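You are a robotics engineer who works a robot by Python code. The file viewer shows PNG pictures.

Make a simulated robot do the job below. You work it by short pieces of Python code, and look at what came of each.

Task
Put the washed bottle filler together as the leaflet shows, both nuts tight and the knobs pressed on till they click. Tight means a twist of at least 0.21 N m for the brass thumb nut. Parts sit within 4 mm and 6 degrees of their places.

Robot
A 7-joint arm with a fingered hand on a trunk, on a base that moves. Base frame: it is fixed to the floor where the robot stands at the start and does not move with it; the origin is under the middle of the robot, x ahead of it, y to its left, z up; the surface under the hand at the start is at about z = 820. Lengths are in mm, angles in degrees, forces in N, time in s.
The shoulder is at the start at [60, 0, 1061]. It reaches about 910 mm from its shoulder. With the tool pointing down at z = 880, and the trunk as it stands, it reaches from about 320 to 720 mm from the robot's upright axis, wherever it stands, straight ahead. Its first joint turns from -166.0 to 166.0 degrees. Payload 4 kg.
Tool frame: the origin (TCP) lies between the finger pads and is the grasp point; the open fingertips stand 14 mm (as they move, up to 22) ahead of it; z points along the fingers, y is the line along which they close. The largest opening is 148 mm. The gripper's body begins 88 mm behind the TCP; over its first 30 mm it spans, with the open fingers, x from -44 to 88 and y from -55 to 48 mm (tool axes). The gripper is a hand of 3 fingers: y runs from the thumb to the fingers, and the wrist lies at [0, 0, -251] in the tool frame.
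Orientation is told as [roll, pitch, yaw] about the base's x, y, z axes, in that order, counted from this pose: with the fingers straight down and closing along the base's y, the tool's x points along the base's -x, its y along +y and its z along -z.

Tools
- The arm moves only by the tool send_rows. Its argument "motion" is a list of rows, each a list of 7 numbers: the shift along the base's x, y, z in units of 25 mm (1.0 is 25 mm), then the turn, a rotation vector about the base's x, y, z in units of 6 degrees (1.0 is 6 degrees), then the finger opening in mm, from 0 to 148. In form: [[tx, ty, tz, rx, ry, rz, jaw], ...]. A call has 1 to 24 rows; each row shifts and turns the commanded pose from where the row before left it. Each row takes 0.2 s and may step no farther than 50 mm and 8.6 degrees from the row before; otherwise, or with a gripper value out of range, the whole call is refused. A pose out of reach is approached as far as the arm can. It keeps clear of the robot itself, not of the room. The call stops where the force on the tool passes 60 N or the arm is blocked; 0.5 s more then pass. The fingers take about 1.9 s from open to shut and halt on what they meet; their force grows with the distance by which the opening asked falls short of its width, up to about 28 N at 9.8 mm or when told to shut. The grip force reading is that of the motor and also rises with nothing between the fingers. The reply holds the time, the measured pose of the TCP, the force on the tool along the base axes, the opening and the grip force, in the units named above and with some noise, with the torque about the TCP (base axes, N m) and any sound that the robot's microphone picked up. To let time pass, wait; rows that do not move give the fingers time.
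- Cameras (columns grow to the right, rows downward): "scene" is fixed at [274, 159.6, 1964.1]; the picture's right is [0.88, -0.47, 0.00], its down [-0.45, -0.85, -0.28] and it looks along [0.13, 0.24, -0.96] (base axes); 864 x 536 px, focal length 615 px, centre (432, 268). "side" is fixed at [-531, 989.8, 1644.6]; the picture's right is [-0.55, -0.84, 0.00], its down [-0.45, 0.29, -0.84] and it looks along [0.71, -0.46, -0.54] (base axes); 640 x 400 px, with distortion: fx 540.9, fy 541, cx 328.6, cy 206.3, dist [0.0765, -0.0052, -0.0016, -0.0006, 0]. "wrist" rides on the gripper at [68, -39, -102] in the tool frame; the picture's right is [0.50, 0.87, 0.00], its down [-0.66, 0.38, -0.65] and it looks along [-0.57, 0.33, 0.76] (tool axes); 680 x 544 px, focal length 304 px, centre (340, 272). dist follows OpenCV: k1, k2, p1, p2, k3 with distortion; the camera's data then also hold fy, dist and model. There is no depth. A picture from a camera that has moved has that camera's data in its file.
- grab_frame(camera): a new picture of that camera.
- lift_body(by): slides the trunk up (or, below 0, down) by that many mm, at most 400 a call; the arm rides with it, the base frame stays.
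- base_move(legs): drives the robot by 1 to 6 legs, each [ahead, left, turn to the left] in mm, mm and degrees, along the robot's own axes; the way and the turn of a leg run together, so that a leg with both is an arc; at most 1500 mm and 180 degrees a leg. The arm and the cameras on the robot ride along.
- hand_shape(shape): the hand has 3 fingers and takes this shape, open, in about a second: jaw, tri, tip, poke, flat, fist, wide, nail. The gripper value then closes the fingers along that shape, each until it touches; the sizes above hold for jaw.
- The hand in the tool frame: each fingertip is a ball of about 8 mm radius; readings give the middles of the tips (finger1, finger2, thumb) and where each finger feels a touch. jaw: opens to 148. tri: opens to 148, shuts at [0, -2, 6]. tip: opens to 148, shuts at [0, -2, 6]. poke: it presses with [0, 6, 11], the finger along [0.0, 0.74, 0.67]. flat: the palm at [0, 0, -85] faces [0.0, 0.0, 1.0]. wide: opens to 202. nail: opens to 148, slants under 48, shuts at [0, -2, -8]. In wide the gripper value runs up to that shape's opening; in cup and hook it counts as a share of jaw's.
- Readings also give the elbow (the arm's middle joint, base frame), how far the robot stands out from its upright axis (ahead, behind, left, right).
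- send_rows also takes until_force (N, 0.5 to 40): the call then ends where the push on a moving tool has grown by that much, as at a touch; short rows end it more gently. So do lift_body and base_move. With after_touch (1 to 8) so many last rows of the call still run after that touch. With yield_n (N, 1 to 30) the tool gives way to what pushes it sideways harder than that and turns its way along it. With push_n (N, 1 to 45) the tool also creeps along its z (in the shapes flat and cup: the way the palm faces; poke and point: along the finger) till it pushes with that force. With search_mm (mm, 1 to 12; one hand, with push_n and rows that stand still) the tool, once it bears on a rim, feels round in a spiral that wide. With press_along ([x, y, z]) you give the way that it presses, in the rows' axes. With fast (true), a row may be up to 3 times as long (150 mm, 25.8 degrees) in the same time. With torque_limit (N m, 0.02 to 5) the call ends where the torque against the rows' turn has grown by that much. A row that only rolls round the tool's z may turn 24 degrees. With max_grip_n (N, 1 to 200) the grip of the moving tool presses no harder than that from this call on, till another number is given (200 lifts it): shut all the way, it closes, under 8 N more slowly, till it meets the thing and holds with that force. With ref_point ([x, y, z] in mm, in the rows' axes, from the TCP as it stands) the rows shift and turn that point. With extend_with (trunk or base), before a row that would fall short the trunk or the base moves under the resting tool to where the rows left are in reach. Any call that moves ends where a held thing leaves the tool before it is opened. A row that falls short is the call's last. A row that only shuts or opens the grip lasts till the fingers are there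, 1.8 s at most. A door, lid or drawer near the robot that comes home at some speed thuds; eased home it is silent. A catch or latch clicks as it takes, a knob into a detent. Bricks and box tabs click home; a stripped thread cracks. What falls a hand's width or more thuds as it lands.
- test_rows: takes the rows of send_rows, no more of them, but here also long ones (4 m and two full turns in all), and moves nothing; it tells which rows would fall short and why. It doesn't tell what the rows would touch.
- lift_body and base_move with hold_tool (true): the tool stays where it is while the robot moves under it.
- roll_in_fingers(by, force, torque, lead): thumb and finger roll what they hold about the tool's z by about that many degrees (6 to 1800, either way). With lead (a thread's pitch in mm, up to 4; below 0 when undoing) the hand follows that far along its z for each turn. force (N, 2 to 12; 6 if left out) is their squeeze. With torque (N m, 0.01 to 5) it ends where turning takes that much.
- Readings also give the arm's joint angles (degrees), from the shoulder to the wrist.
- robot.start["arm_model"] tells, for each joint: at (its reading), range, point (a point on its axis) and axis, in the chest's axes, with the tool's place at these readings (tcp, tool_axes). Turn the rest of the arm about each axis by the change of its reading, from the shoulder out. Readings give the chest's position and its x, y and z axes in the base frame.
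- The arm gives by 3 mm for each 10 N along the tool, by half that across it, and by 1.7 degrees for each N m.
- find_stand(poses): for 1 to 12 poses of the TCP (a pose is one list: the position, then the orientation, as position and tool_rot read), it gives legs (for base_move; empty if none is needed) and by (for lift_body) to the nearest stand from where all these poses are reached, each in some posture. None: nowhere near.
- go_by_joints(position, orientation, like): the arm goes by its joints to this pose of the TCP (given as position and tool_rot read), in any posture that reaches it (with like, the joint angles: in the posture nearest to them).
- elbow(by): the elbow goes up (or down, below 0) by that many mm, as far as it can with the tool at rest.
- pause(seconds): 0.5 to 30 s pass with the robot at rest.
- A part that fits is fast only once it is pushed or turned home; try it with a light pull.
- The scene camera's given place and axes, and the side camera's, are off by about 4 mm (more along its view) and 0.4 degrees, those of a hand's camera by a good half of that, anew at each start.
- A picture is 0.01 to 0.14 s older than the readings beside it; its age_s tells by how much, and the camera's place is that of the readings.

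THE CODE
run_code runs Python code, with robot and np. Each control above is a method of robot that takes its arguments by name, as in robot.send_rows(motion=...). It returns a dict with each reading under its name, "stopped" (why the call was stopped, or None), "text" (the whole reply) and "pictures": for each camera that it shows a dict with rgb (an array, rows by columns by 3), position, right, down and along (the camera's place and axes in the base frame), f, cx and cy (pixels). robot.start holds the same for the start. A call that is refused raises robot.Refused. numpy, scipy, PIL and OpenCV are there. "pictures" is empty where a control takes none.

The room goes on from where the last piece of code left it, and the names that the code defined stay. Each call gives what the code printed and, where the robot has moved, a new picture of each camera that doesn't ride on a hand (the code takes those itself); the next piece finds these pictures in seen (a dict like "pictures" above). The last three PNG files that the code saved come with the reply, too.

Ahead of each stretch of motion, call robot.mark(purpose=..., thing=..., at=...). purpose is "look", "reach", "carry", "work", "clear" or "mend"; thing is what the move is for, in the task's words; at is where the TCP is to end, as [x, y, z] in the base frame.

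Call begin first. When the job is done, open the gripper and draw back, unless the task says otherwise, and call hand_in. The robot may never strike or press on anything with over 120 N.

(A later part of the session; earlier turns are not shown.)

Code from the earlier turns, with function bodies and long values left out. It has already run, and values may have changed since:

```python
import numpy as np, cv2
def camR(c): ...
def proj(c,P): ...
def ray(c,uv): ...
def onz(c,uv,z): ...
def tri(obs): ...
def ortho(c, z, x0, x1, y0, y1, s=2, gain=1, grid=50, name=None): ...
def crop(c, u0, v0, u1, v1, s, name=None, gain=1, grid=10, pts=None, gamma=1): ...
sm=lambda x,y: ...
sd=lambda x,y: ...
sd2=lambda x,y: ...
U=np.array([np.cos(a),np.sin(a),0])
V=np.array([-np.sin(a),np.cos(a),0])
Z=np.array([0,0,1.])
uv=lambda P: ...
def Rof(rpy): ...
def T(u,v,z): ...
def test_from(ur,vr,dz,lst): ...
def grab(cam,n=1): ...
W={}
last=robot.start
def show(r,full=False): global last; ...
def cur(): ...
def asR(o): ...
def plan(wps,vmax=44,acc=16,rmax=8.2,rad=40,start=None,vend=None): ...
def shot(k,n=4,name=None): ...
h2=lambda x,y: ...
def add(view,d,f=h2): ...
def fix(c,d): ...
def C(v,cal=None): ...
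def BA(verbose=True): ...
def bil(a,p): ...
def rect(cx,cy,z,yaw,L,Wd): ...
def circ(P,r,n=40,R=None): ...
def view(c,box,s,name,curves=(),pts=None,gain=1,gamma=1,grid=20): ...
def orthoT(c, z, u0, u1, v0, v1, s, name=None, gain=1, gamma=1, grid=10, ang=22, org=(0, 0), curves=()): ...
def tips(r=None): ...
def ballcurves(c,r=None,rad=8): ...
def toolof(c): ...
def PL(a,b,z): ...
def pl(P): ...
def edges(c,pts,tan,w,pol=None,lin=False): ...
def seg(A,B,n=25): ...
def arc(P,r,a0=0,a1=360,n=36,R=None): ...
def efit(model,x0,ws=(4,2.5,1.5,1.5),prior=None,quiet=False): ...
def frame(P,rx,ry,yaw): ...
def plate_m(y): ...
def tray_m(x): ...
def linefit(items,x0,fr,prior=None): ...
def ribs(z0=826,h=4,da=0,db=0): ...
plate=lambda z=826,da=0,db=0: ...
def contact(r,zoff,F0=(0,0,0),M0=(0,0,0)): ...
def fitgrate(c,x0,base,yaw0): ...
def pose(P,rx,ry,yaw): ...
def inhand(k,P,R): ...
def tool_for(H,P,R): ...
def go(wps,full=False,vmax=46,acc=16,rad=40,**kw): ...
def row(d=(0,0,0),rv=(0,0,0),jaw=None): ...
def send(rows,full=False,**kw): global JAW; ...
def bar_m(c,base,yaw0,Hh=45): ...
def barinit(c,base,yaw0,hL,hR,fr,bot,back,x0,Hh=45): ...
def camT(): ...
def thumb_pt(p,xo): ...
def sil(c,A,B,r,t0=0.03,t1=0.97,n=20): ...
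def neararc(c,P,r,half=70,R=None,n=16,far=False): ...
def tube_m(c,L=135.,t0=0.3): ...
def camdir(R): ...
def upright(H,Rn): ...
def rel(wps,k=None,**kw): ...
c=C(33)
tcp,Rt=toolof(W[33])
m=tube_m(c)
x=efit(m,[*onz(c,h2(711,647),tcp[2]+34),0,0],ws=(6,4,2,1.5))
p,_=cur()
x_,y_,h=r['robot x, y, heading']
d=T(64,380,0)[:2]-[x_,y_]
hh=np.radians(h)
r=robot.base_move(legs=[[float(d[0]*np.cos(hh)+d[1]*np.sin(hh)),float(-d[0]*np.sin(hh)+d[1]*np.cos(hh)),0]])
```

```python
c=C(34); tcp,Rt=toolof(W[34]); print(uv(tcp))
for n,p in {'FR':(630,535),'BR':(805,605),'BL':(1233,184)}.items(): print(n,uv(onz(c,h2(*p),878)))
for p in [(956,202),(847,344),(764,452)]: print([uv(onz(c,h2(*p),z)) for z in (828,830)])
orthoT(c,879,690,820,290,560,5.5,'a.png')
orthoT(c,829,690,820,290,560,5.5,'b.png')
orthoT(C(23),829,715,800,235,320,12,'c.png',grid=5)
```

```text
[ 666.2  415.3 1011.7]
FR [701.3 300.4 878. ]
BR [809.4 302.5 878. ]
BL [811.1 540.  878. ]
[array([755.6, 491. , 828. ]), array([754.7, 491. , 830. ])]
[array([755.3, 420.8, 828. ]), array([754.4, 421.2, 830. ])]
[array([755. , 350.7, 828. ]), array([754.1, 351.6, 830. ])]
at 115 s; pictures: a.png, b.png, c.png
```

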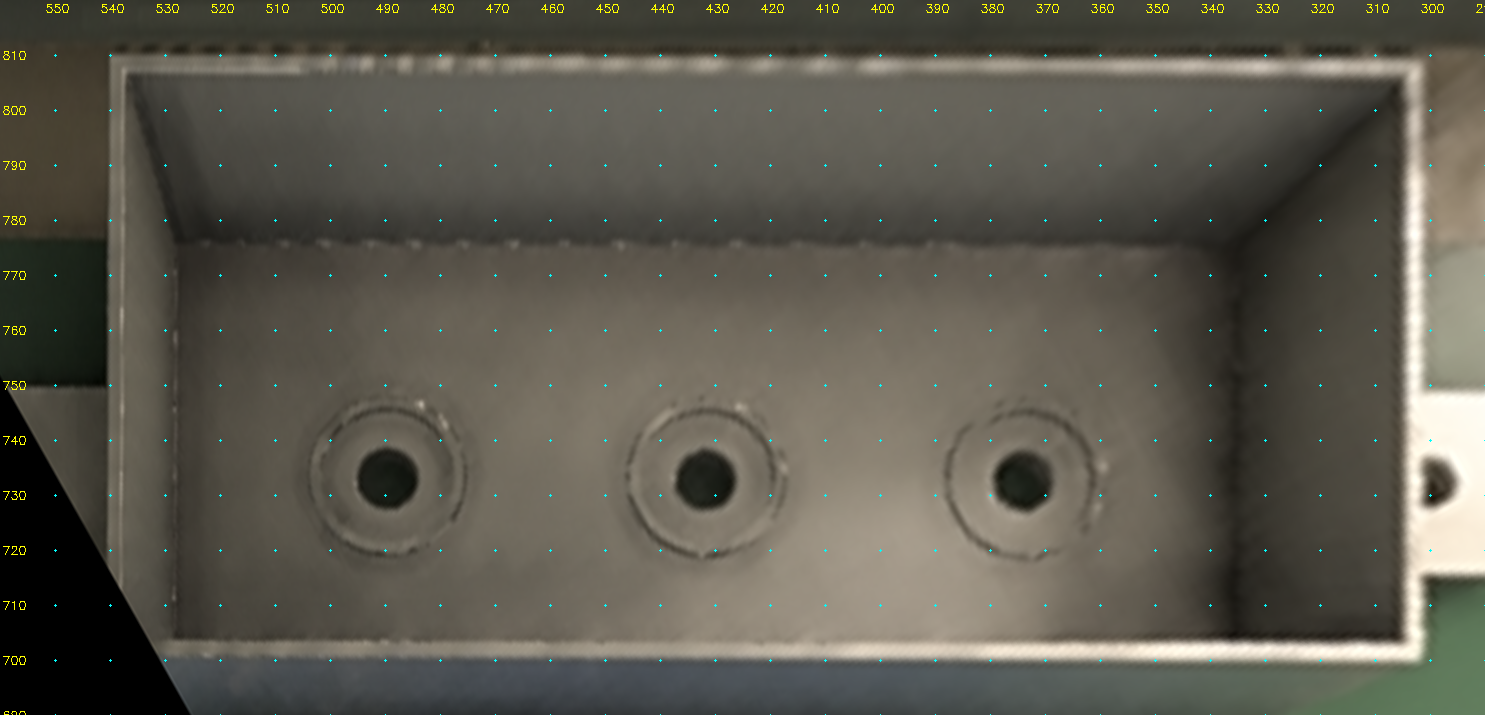

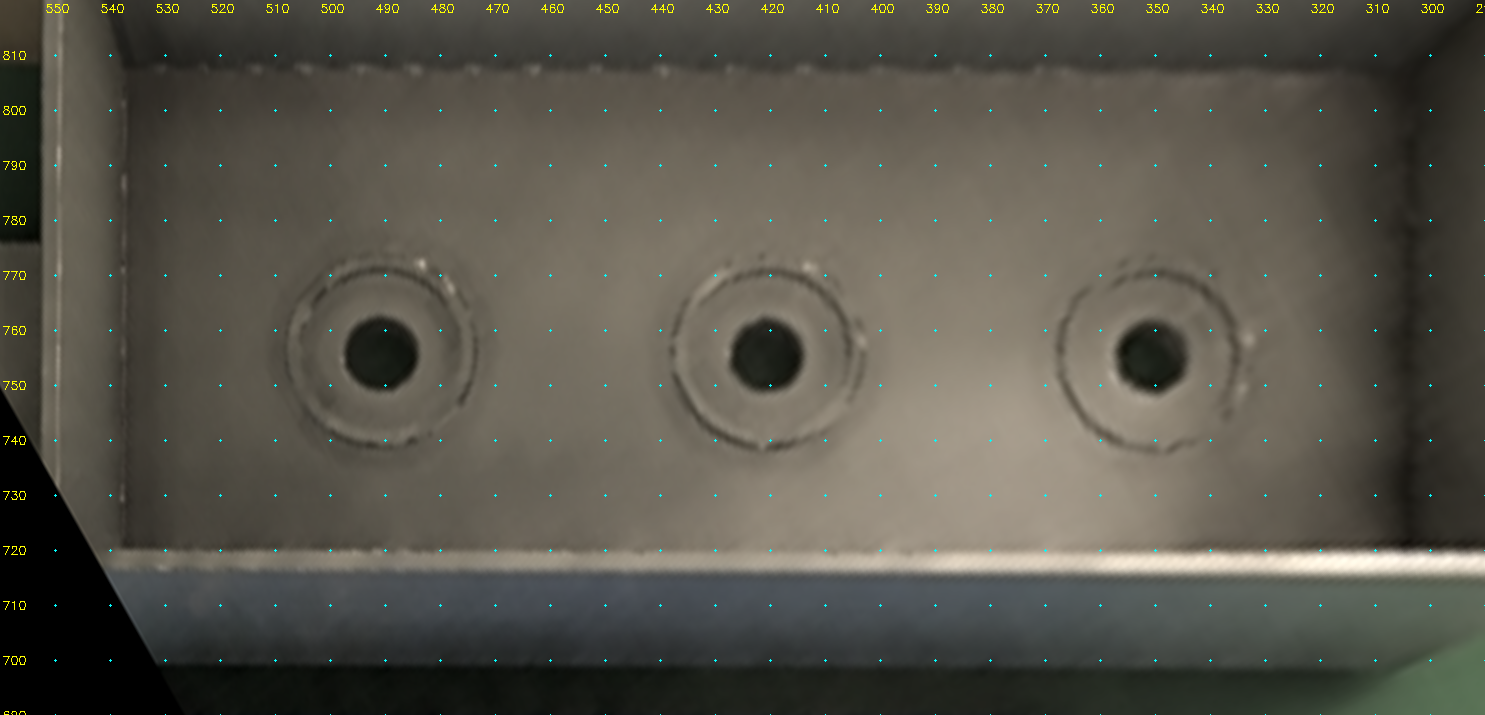

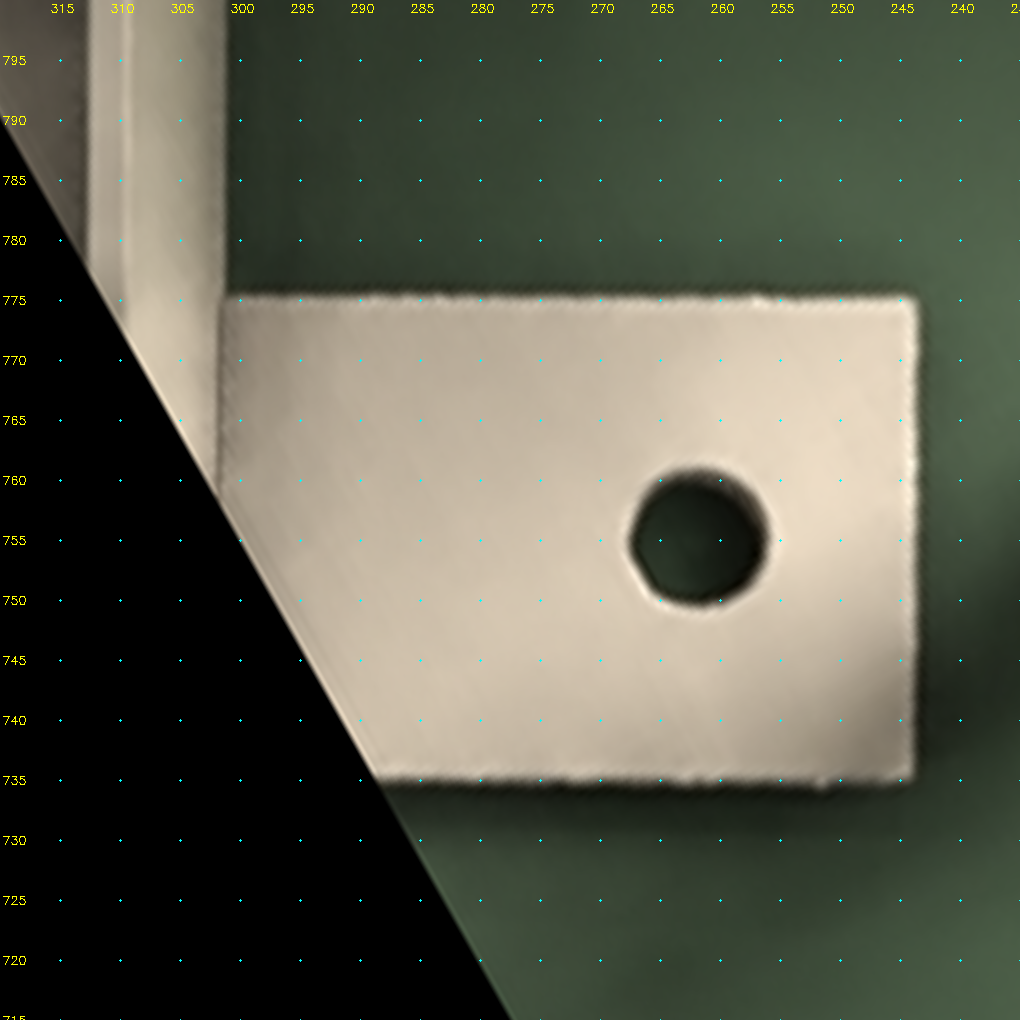

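```python
rel([(T(772,421,930),-68,178),(T(775.6,421,905),-68,176),(T(775.6,421,873.5),-68,174)],34,vmax=36,acc=11,rad=[30,8],full=True)
shot(35,name='a.png'); c=C(35); tcp,Rt=toolof(W[35]); print(uv(tcp))
orthoT(c,879,670,840,290,560,5.5,'b.png',curves=[circ(P,8) for P in tips()-cur()[0]+tcp])
```

```text
t: 117.2
position: [560.7, 682.5, 874.2]
tool_rot: [0.1, -0.1, -68.0]
ft_force: [-0.1, -0.2, -0.4]
torque: [-0.01, 0.0, 0.04]
grip_width: 171.6
grasp_force: 0.0
shape: wide
fingertips: [[81.9, 46.8, -2.3], [-82.0, 46.9, -2.2], [0.1, -95.4, -1.1]]
joint angles: [-5.8, 75.7, -5.0, 33.3, 5.0, 71.0, 2.7]
elbow: [273.8, 546.2, 1198.8]
joints allow a turn about the tool's z of: [180.0, -180.0]
trunk travel left (down, up): [-582.0, 8.0]
robot x, y, heading: [-82.5, 370.2, 21.8]
stands out: [771.0, 334.0, 341.0, 313.0]
chest position: [-80.7, 372.8, 1146.7]
chest axes: [[0.9292, 0.3695, -0.0001], [-0.3695, 0.9292, -0.0001], [0.0001, 0.0001, 1.0]]
[773.7 421.1 874.1]
at 117 s; pictures: scene, side, a.png, b.png
```

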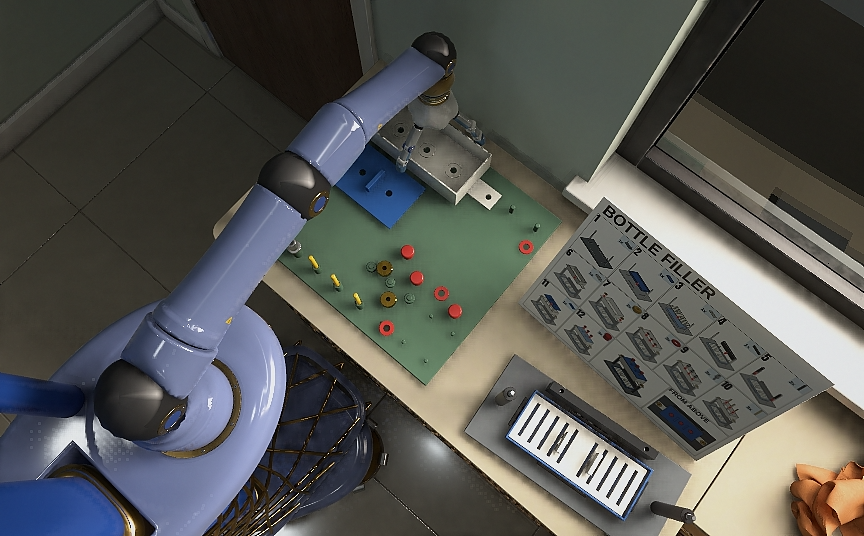

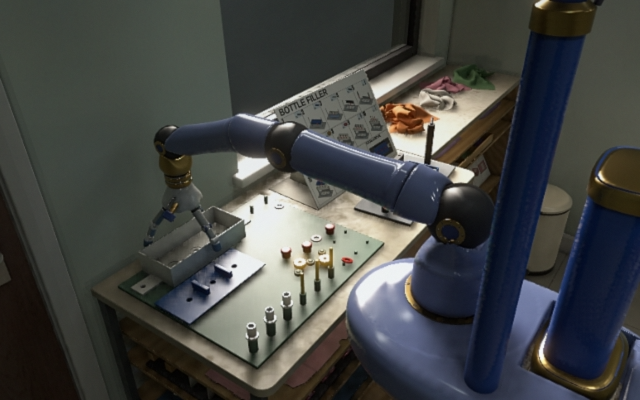

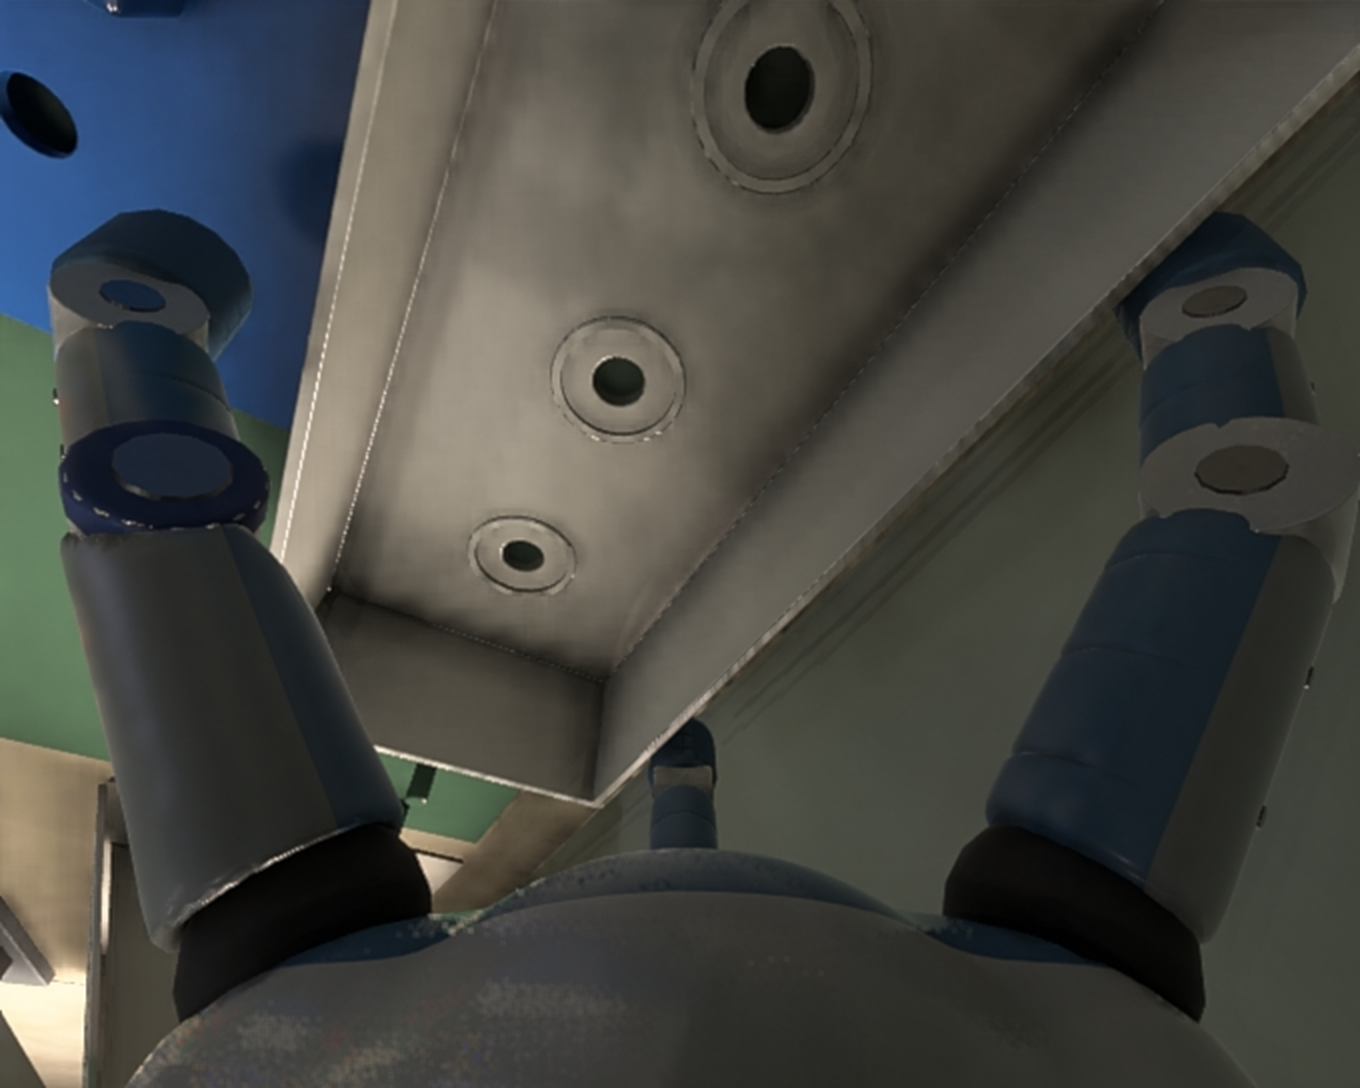

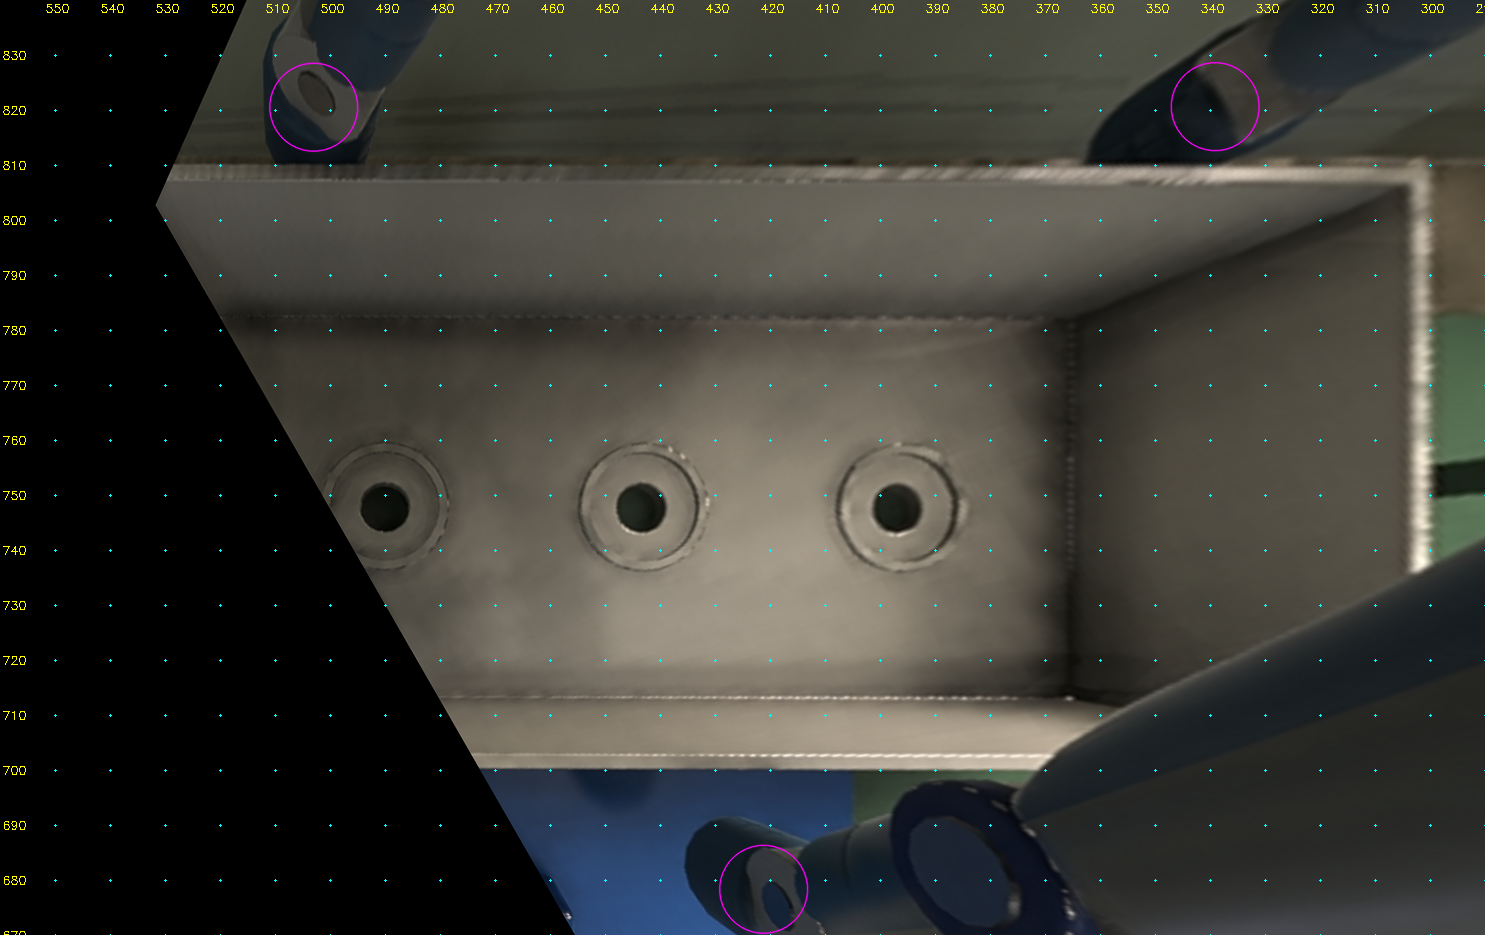

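```python
r=send([row(U*1.4-Z*1,jaw=162),row(jaw=130),row(),row()],max_grip_n=22,full=True)
shot(36,name='a.png');
```

```text
t: 119.1
position: [562.3, 681.8, 873.4]
tool_rot: [-0.1, 0.0, -68.0]
ft_force: [0.4, 0.2, 2.2]
mean force: [0.08, 0.04, 2.18]
torque: [-0.05, 0.26, -0.09]
grip_width: 128.9
grasp_force: 6.5
shape: wide
fingertips: [[50.0, 36.1, 7.9], [-52.3, 36.0, 6.8], [-0.3, -88.7, 2.4]]
touch: [[49.7, 30.4, 7.8], [-52.5, 31.1, 6.5], [0.1, -78.7, -9.0]]
joint angles: [-5.7, 76.8, -5.0, 31.1, 5.1, 72.3, 2.7]
elbow: [273.2, 545.3, 1189.1]
joints allow a turn about the tool's z of: [180.0, -180.0]
trunk travel left (down, up): [-582.0, 8.0]
robot x, y, heading: [-82.4, 370.2, 21.8]
stands out: [764.0, 334.0, 341.0, 313.0]
chest position: [-80.7, 372.8, 1146.6]
chest axes: [[0.9292, 0.3695, -0.0001], [-0.3695, 0.9292, -0.0001], [0.0001, 0.0001, 1.0]]
at 119 s; pictures: scene, side, a.png
```

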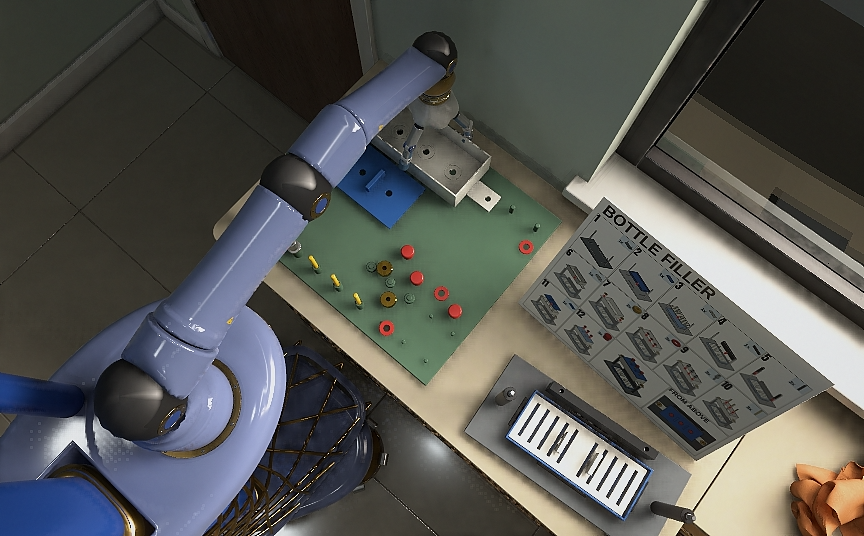

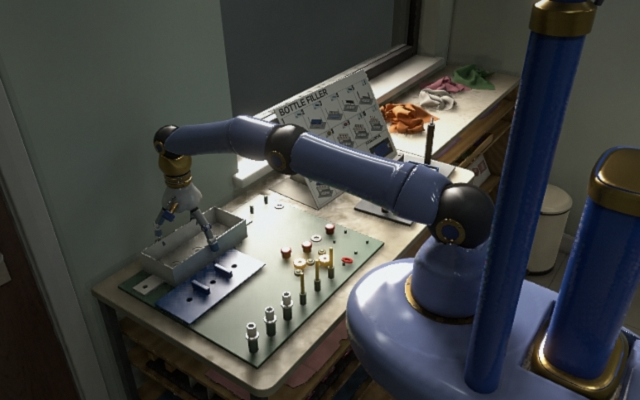

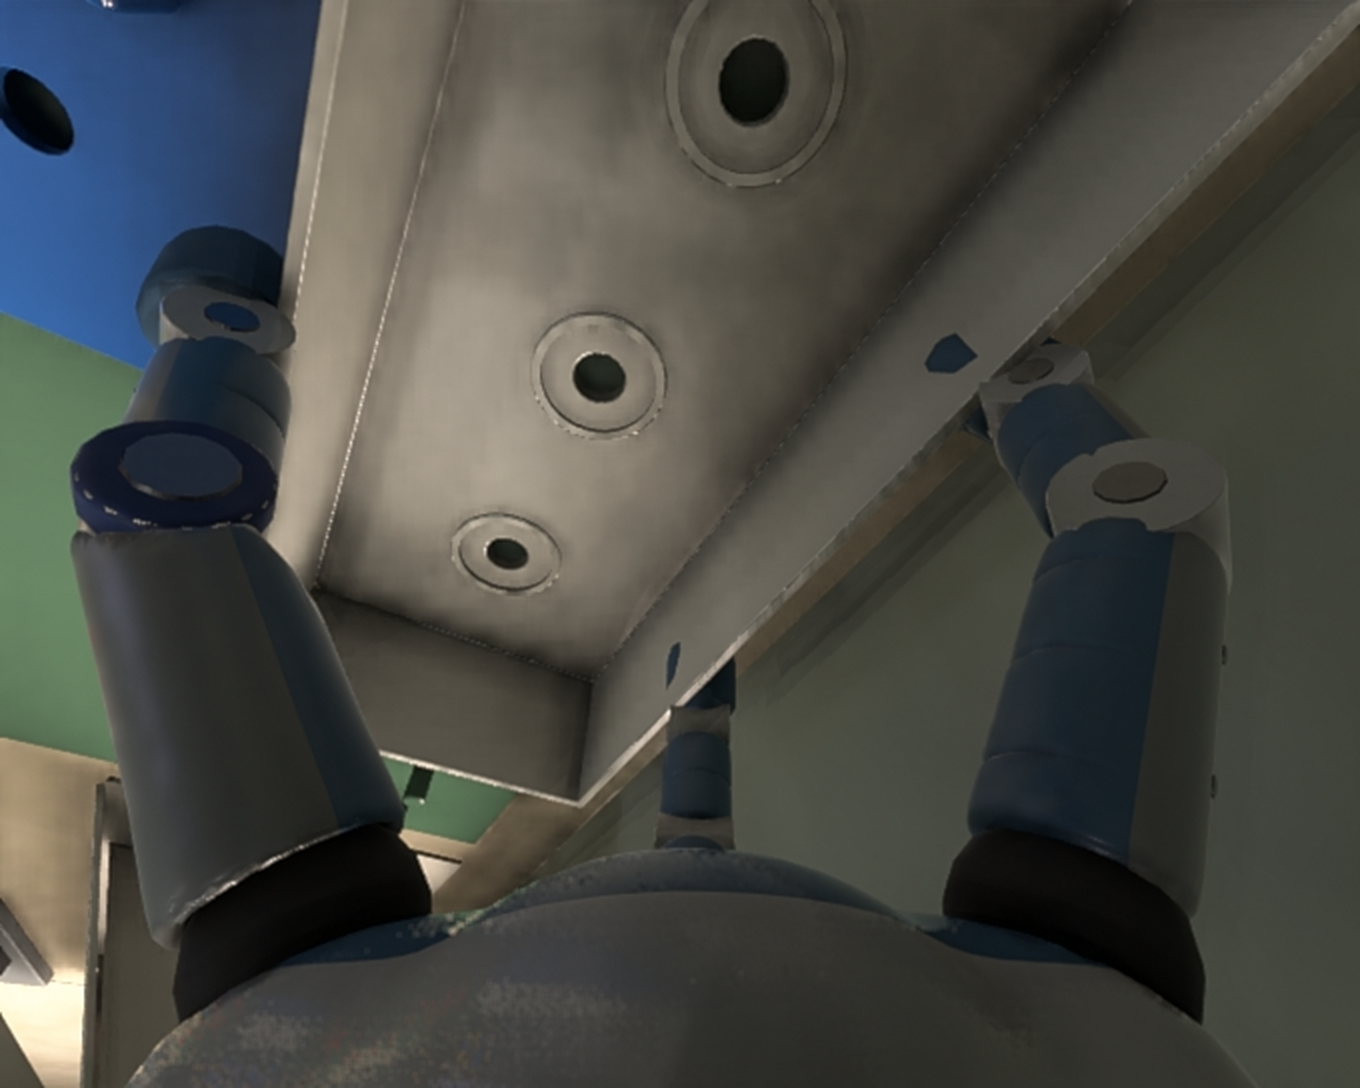

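```python
r=send([row(Z*1.5,jaw=116),row(),row(),row()],max_grip_n=22,full=True)
shot(36,name='a.png');
```

```text
t: 120.1
position: [563.3, 683.2, 875.3]
tool_rot: [-0.1, -0.1, -68.0]
ft_force: [0.2, 0.3, -0.9]
mean force: [-0.3, 0.12, -0.68]
torque: [-0.02, 0.11, 0.03]
grip_width: 128.3
grasp_force: 21.9
shape: wide
fingertips: [[49.2, 34.6, 7.4], [-51.7, 34.8, 6.5], [-0.3, -88.7, 2.4]]
touch: [[50.7, 29.7, 7.4], [-52.2, 30.5, 6.9], [0.6, -80.1, -9.5]]
joint angles: [-5.7, 76.8, -5.0, 31.1, 5.0, 72.2, 2.7]
elbow: [273.2, 545.3, 1189.1]
joints allow a turn about the tool's z of: [180.0, -180.0]
trunk travel left (down, up): [-582.0, 8.0]
robot x, y, heading: [-82.5, 370.2, 21.8]
stands out: [764.0, 334.0, 341.0, 313.0]
chest position: [-80.7, 372.9, 1146.6]
chest axes: [[0.9292, 0.3695, -0.0002], [-0.3695, 0.9292, -0.0001], [0.0002, 0.0002, 1.0]]
at 120 s; pictures: scene, side, a.png
```

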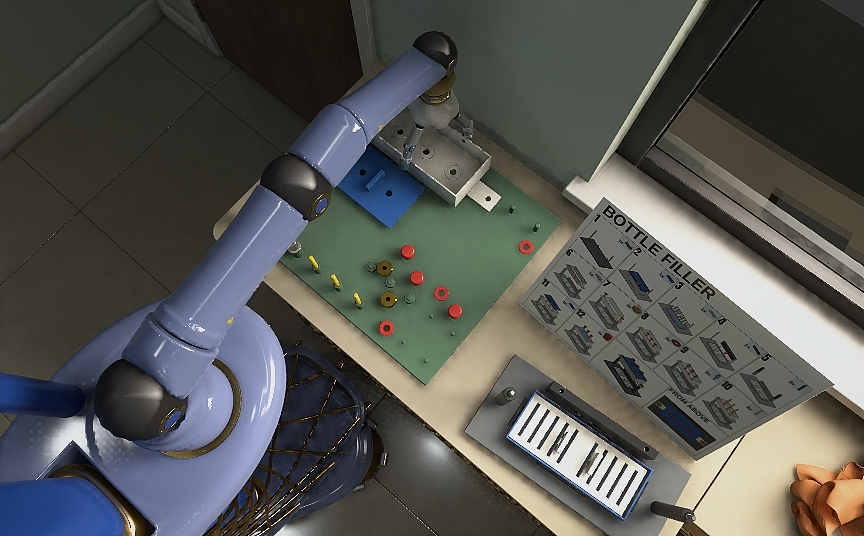

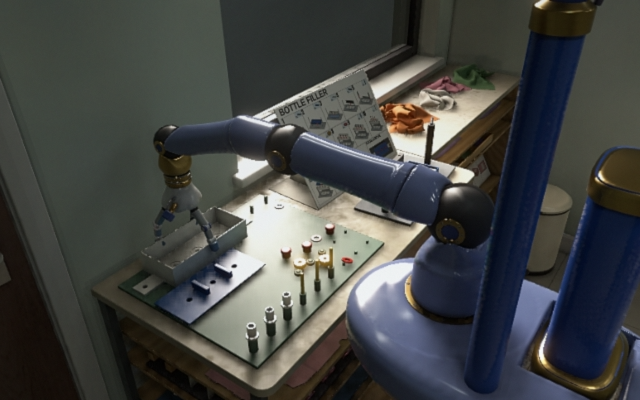

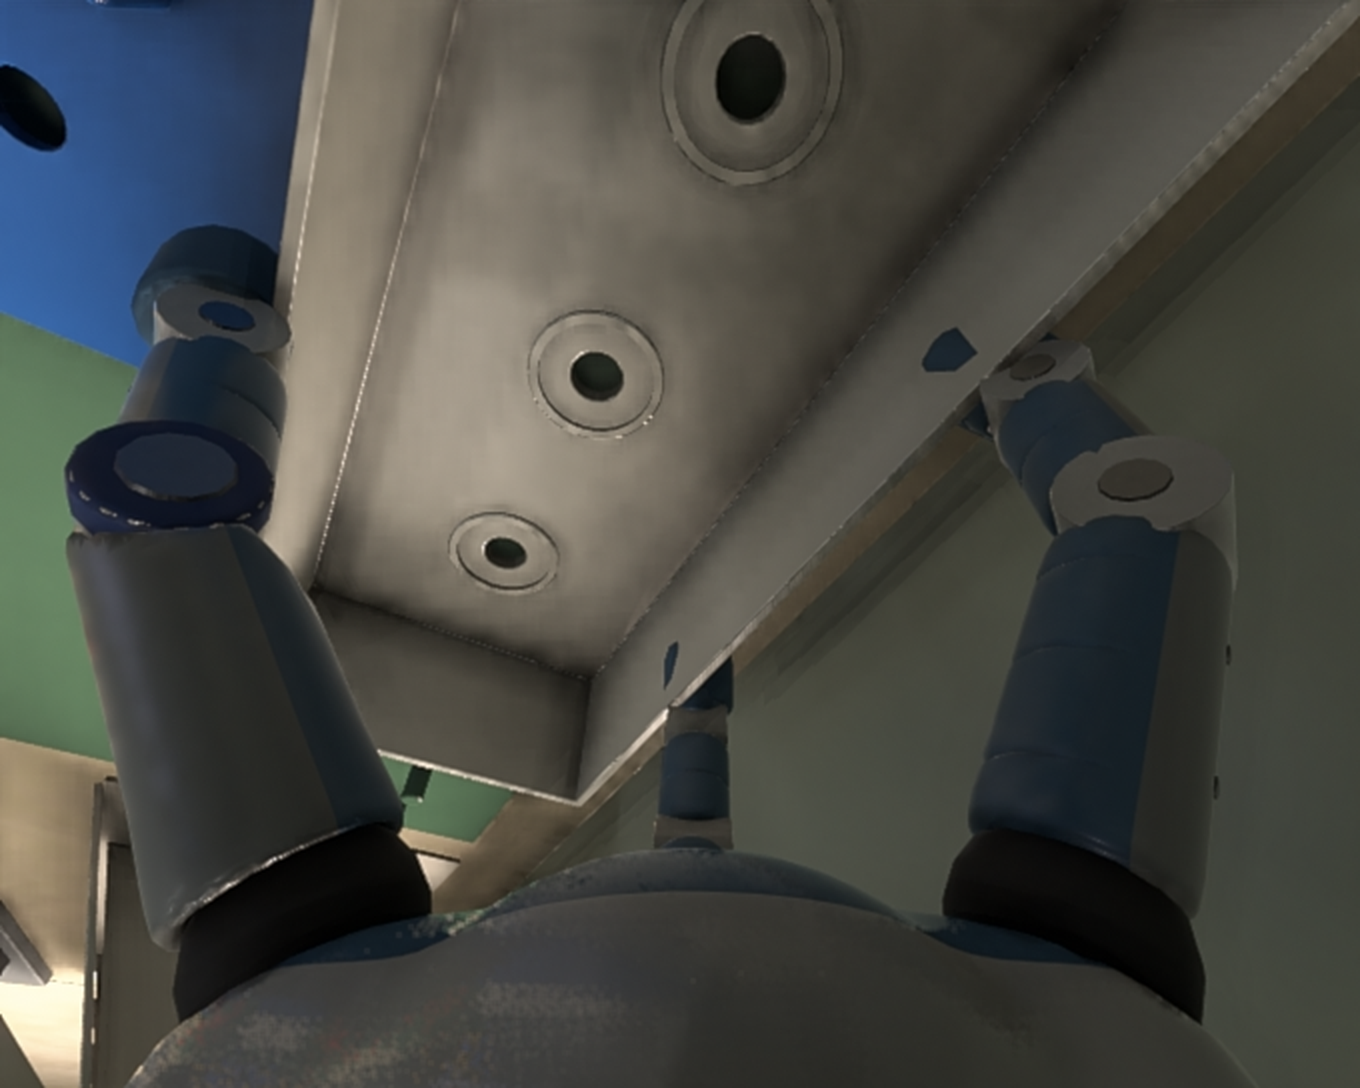

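```python
robot.mark(purpose='carry',thing='tank',at=list(PL(25,0,1011)))
r=send([row(Z*3),row(Z*5),row(Z*5),row(Z*3),row(),row()],full=True)
shot(37,name='a.png');
def tank_m(c,base,yaw0):
    def m(x):
        f=frame(base(*x[:3]),x[3],x[4],yaw0+x[5]); R=pose(0,x[3],x[4],yaw0+x[5])[1]   # origin: middle of the rim
        return [(c,arc(f(0,b,-50),6.5,R=R)) for b in (70,0,-70)]+[(c,seg(f(54.5,65),f(54.5,100),10)),(c,seg(f(54.5,25),f(54.5,-35),20)),(c,seg(f(54.5,-75),f(54.5,-115),10)),(c,seg(f(-54.5,12),f(-54.5,48),14)),
              (c,seg(f(-15,-119.5),f(52,-119.5),20)),(c,seg(f(-15,-117),f(50,-117),20))]
    return m
for k in (35,36,37):
    c=C(k); tcp,Rt=toolof(W[k]); m=tank_m(c,T,22)
    x=efit(m,[755.2 if k==35 else tcp@U-25,421,879 if k==35 else tcp[2]+4,0,0,0],ws=(8,5,3,1.5,1.5)); print(k,uv(tcp))
view(c,(100,0,680,420),2.7,'b.png',curves=[q[1][0] for q in m(x)],gamma=0.8)
HK=inhand(37,*pose(T(*x[:3]),x[3],x[4],22+x[5])); print(HK[0])
```

```text
t: 122.5
position: [563.2, 681.6, 891.5]
tool_rot: [0.3, -0.1, -68.0]
ft_force: [0.6, -0.3, -3.0]
mean force: [0.13, 0.16, -2.78]
torque: [0.04, -0.05, 0.0]
grip_width: 128.6
grasp_force: 22.4
shape: wide
fingertips: [[49.2, 34.6, 7.4], [-51.7, 34.8, 6.5], [-0.3, -88.7, 2.4]]
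touch: [[50.3, 30.7, 7.7], [-50.9, 30.8, 7.2], [0.2, -80.0, -8.2]]
joint angles: [-5.7, 74.8, -5.0, 31.9, 4.9, 73.1, 2.6]
elbow: [271.0, 544.3, 1201.1]
joints allow a turn about the tool's z of: [180.0, -180.0]
trunk travel left (down, up): [-582.0, 8.0]
robot x, y, heading: [-82.5, 370.2, 21.8]
stands out: [765.0, 334.0, 341.0, 313.0]
chest position: [-80.5, 373.0, 1146.6]
chest axes: [[0.9292, 0.3695, -0.0004], [-0.3695, 0.9292, -0.0001], [0.0003, 0.0002, 1.0]]
fit [ 7.5496e+02  4.1983e+02  8.7950e+02  2.1000e-01  9.0000e-02 -3.0000e-02] inl 146/202 med 0.22
35 [773.7 421.1 874.1]
fit [7.5159e+02 4.2016e+02 8.8052e+02 2.3000e-01 2.6000e-01 1.1000e-01] inl 129/202 med 0.29
36 [775.9 422.6 874.7]
fit [ 7.5360e+02  4.1902e+02  8.9684e+02 -3.0000e-02 -1.0000e-02  7.0000e-02] inl 139/202 med 0.28
37 [777.9 421.8 891.5]
[ -2.71327074 -24.31547311  -5.44603718]
at 123 s; pictures: scene, side, a.png, b.png
```

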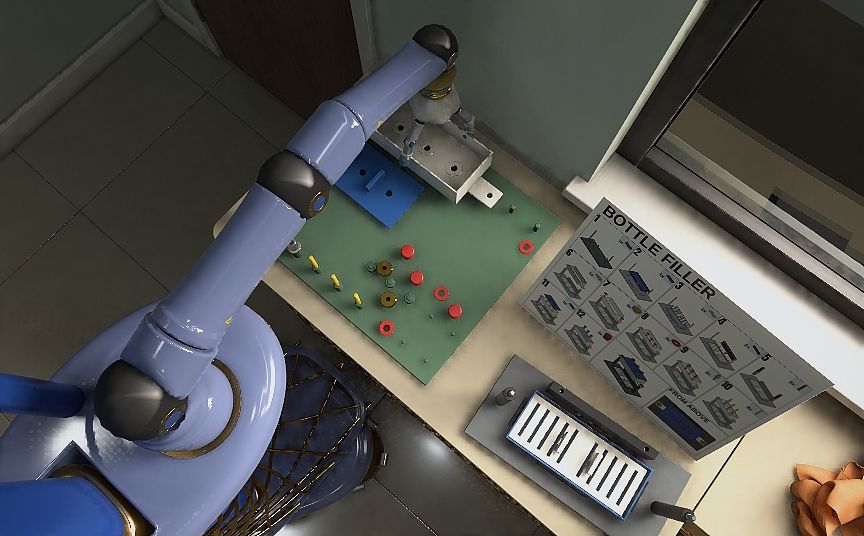

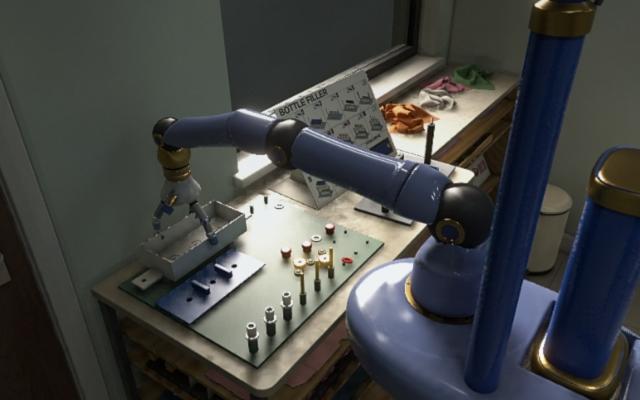

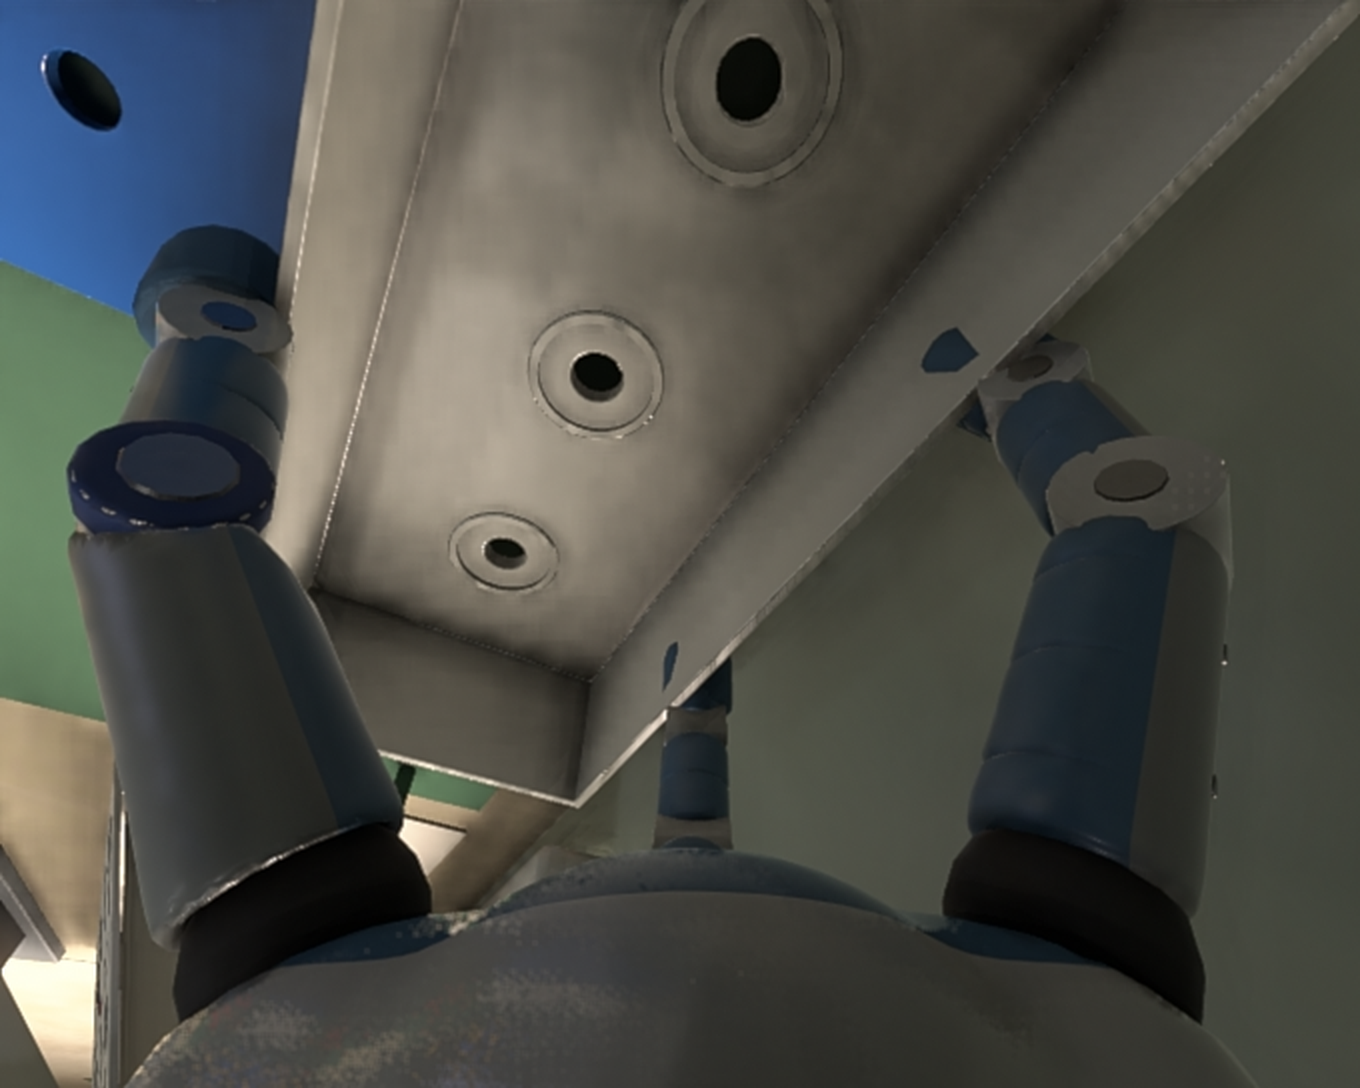

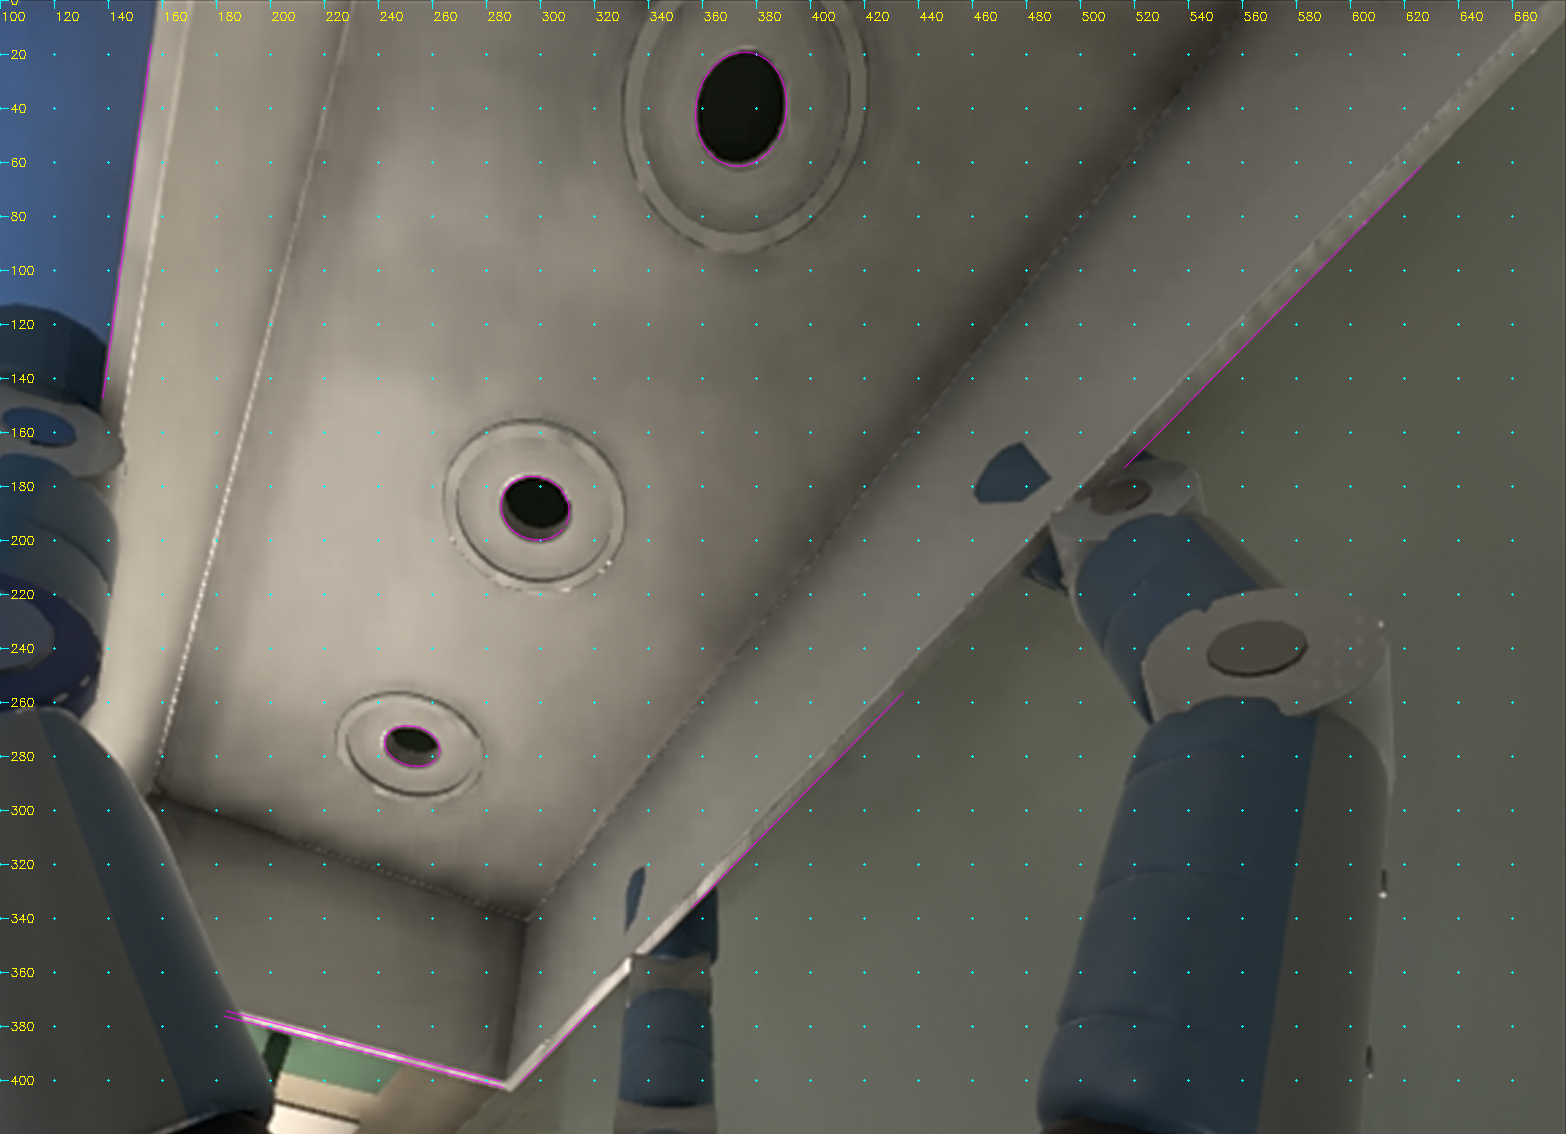

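```python
go([(T(768,421,950),None),(T(560,420,1075),None)],vmax=36,acc=10,rad=40)
x_,y_,h=last['robot x, y, heading']; d=T(60,150,0)[:2]-[x_,y_]; hh=np.radians(h)
r=robot.base_move(legs=[[float(d[0]*np.cos(hh)+d[1]*np.sin(hh)),float(-d[0]*np.sin(hh)+d[1]*np.cos(hh)),0]]); show(r,True)
shot(38,name='a.png'); c=C(38); tcp,Rt=toolof(W[38]); m=tank_m(c,T,22)
P=tcp+Rt@HK[0]; x=efit(m,[P@U,P@V,P[2],0,0,0],ws=(8,5,3,1.5,1.5)); HK=inhand(38,*pose(T(*x[:3]),x[3],x[4],22+x[5])); print(HK[0],uv(tcp))
```

```text
t 125.4 stop None pos [362.6, 598.6, 1074.7] uv [ 560.4  419.2 1074.7] rot [0.3, -0.1, -68.0] F [0.3, 0.8, -3.1] M [0.01, -0.05, -0.02] w 128.2 g 21.9
    {'touch': [[48.6, 30.1, 7.7], [-52.0, 30.1, 7.3], [0.3, -79.7, -8.2]], "joints allow a turn about the tool's z of": [220.0, -190.0]}
t: 127.3
position: [443.2, 393.8, 1075.3]
tool_rot: [0.2, -0.1, -67.8]
ft_force: [0.9, -0.1, -2.6]
torque: [0.05, -0.04, 0.0]
grip_width: 128.2
grasp_force: 21.7
shape: wide
fingertips: [[48.7, 35.3, 8.5], [-51.7, 34.8, 6.5], [-0.3, -88.7, 2.4]]
touch: [[49.3, 30.5, 8.3], [-51.7, 30.1, 7.5], [0.1, -80.0, -8.1]]
joint angles: [-11.1, 18.2, -5.8, 101.9, 2.0, 59.7, 4.2]
elbow: [176.4, 259.2, 1456.5]
trunk travel left (down, up): [-582.0, 8.0]
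robot x, y, heading: [1.8, 164.4, 21.7]
stands out: [547.0, 334.0, 341.0, 327.0]
chest position: [1.3, 163.2, 1147.6]
chest axes: [[0.9281, 0.3723, -0.0002], [-0.3723, 0.9281, -0.0004], [0.0, 0.0005, 1.0]]
fit [5.34150e+02 1.96520e+02 1.08117e+03 3.00000e-02 8.00000e-02 1.00000e-01] inl 114/202 med 0.29
[ -2.54092572 -24.12059123  -4.86342981] [ 558.3  199.1 1076.4]
at 127 s; pictures: scene, side, a.png
```

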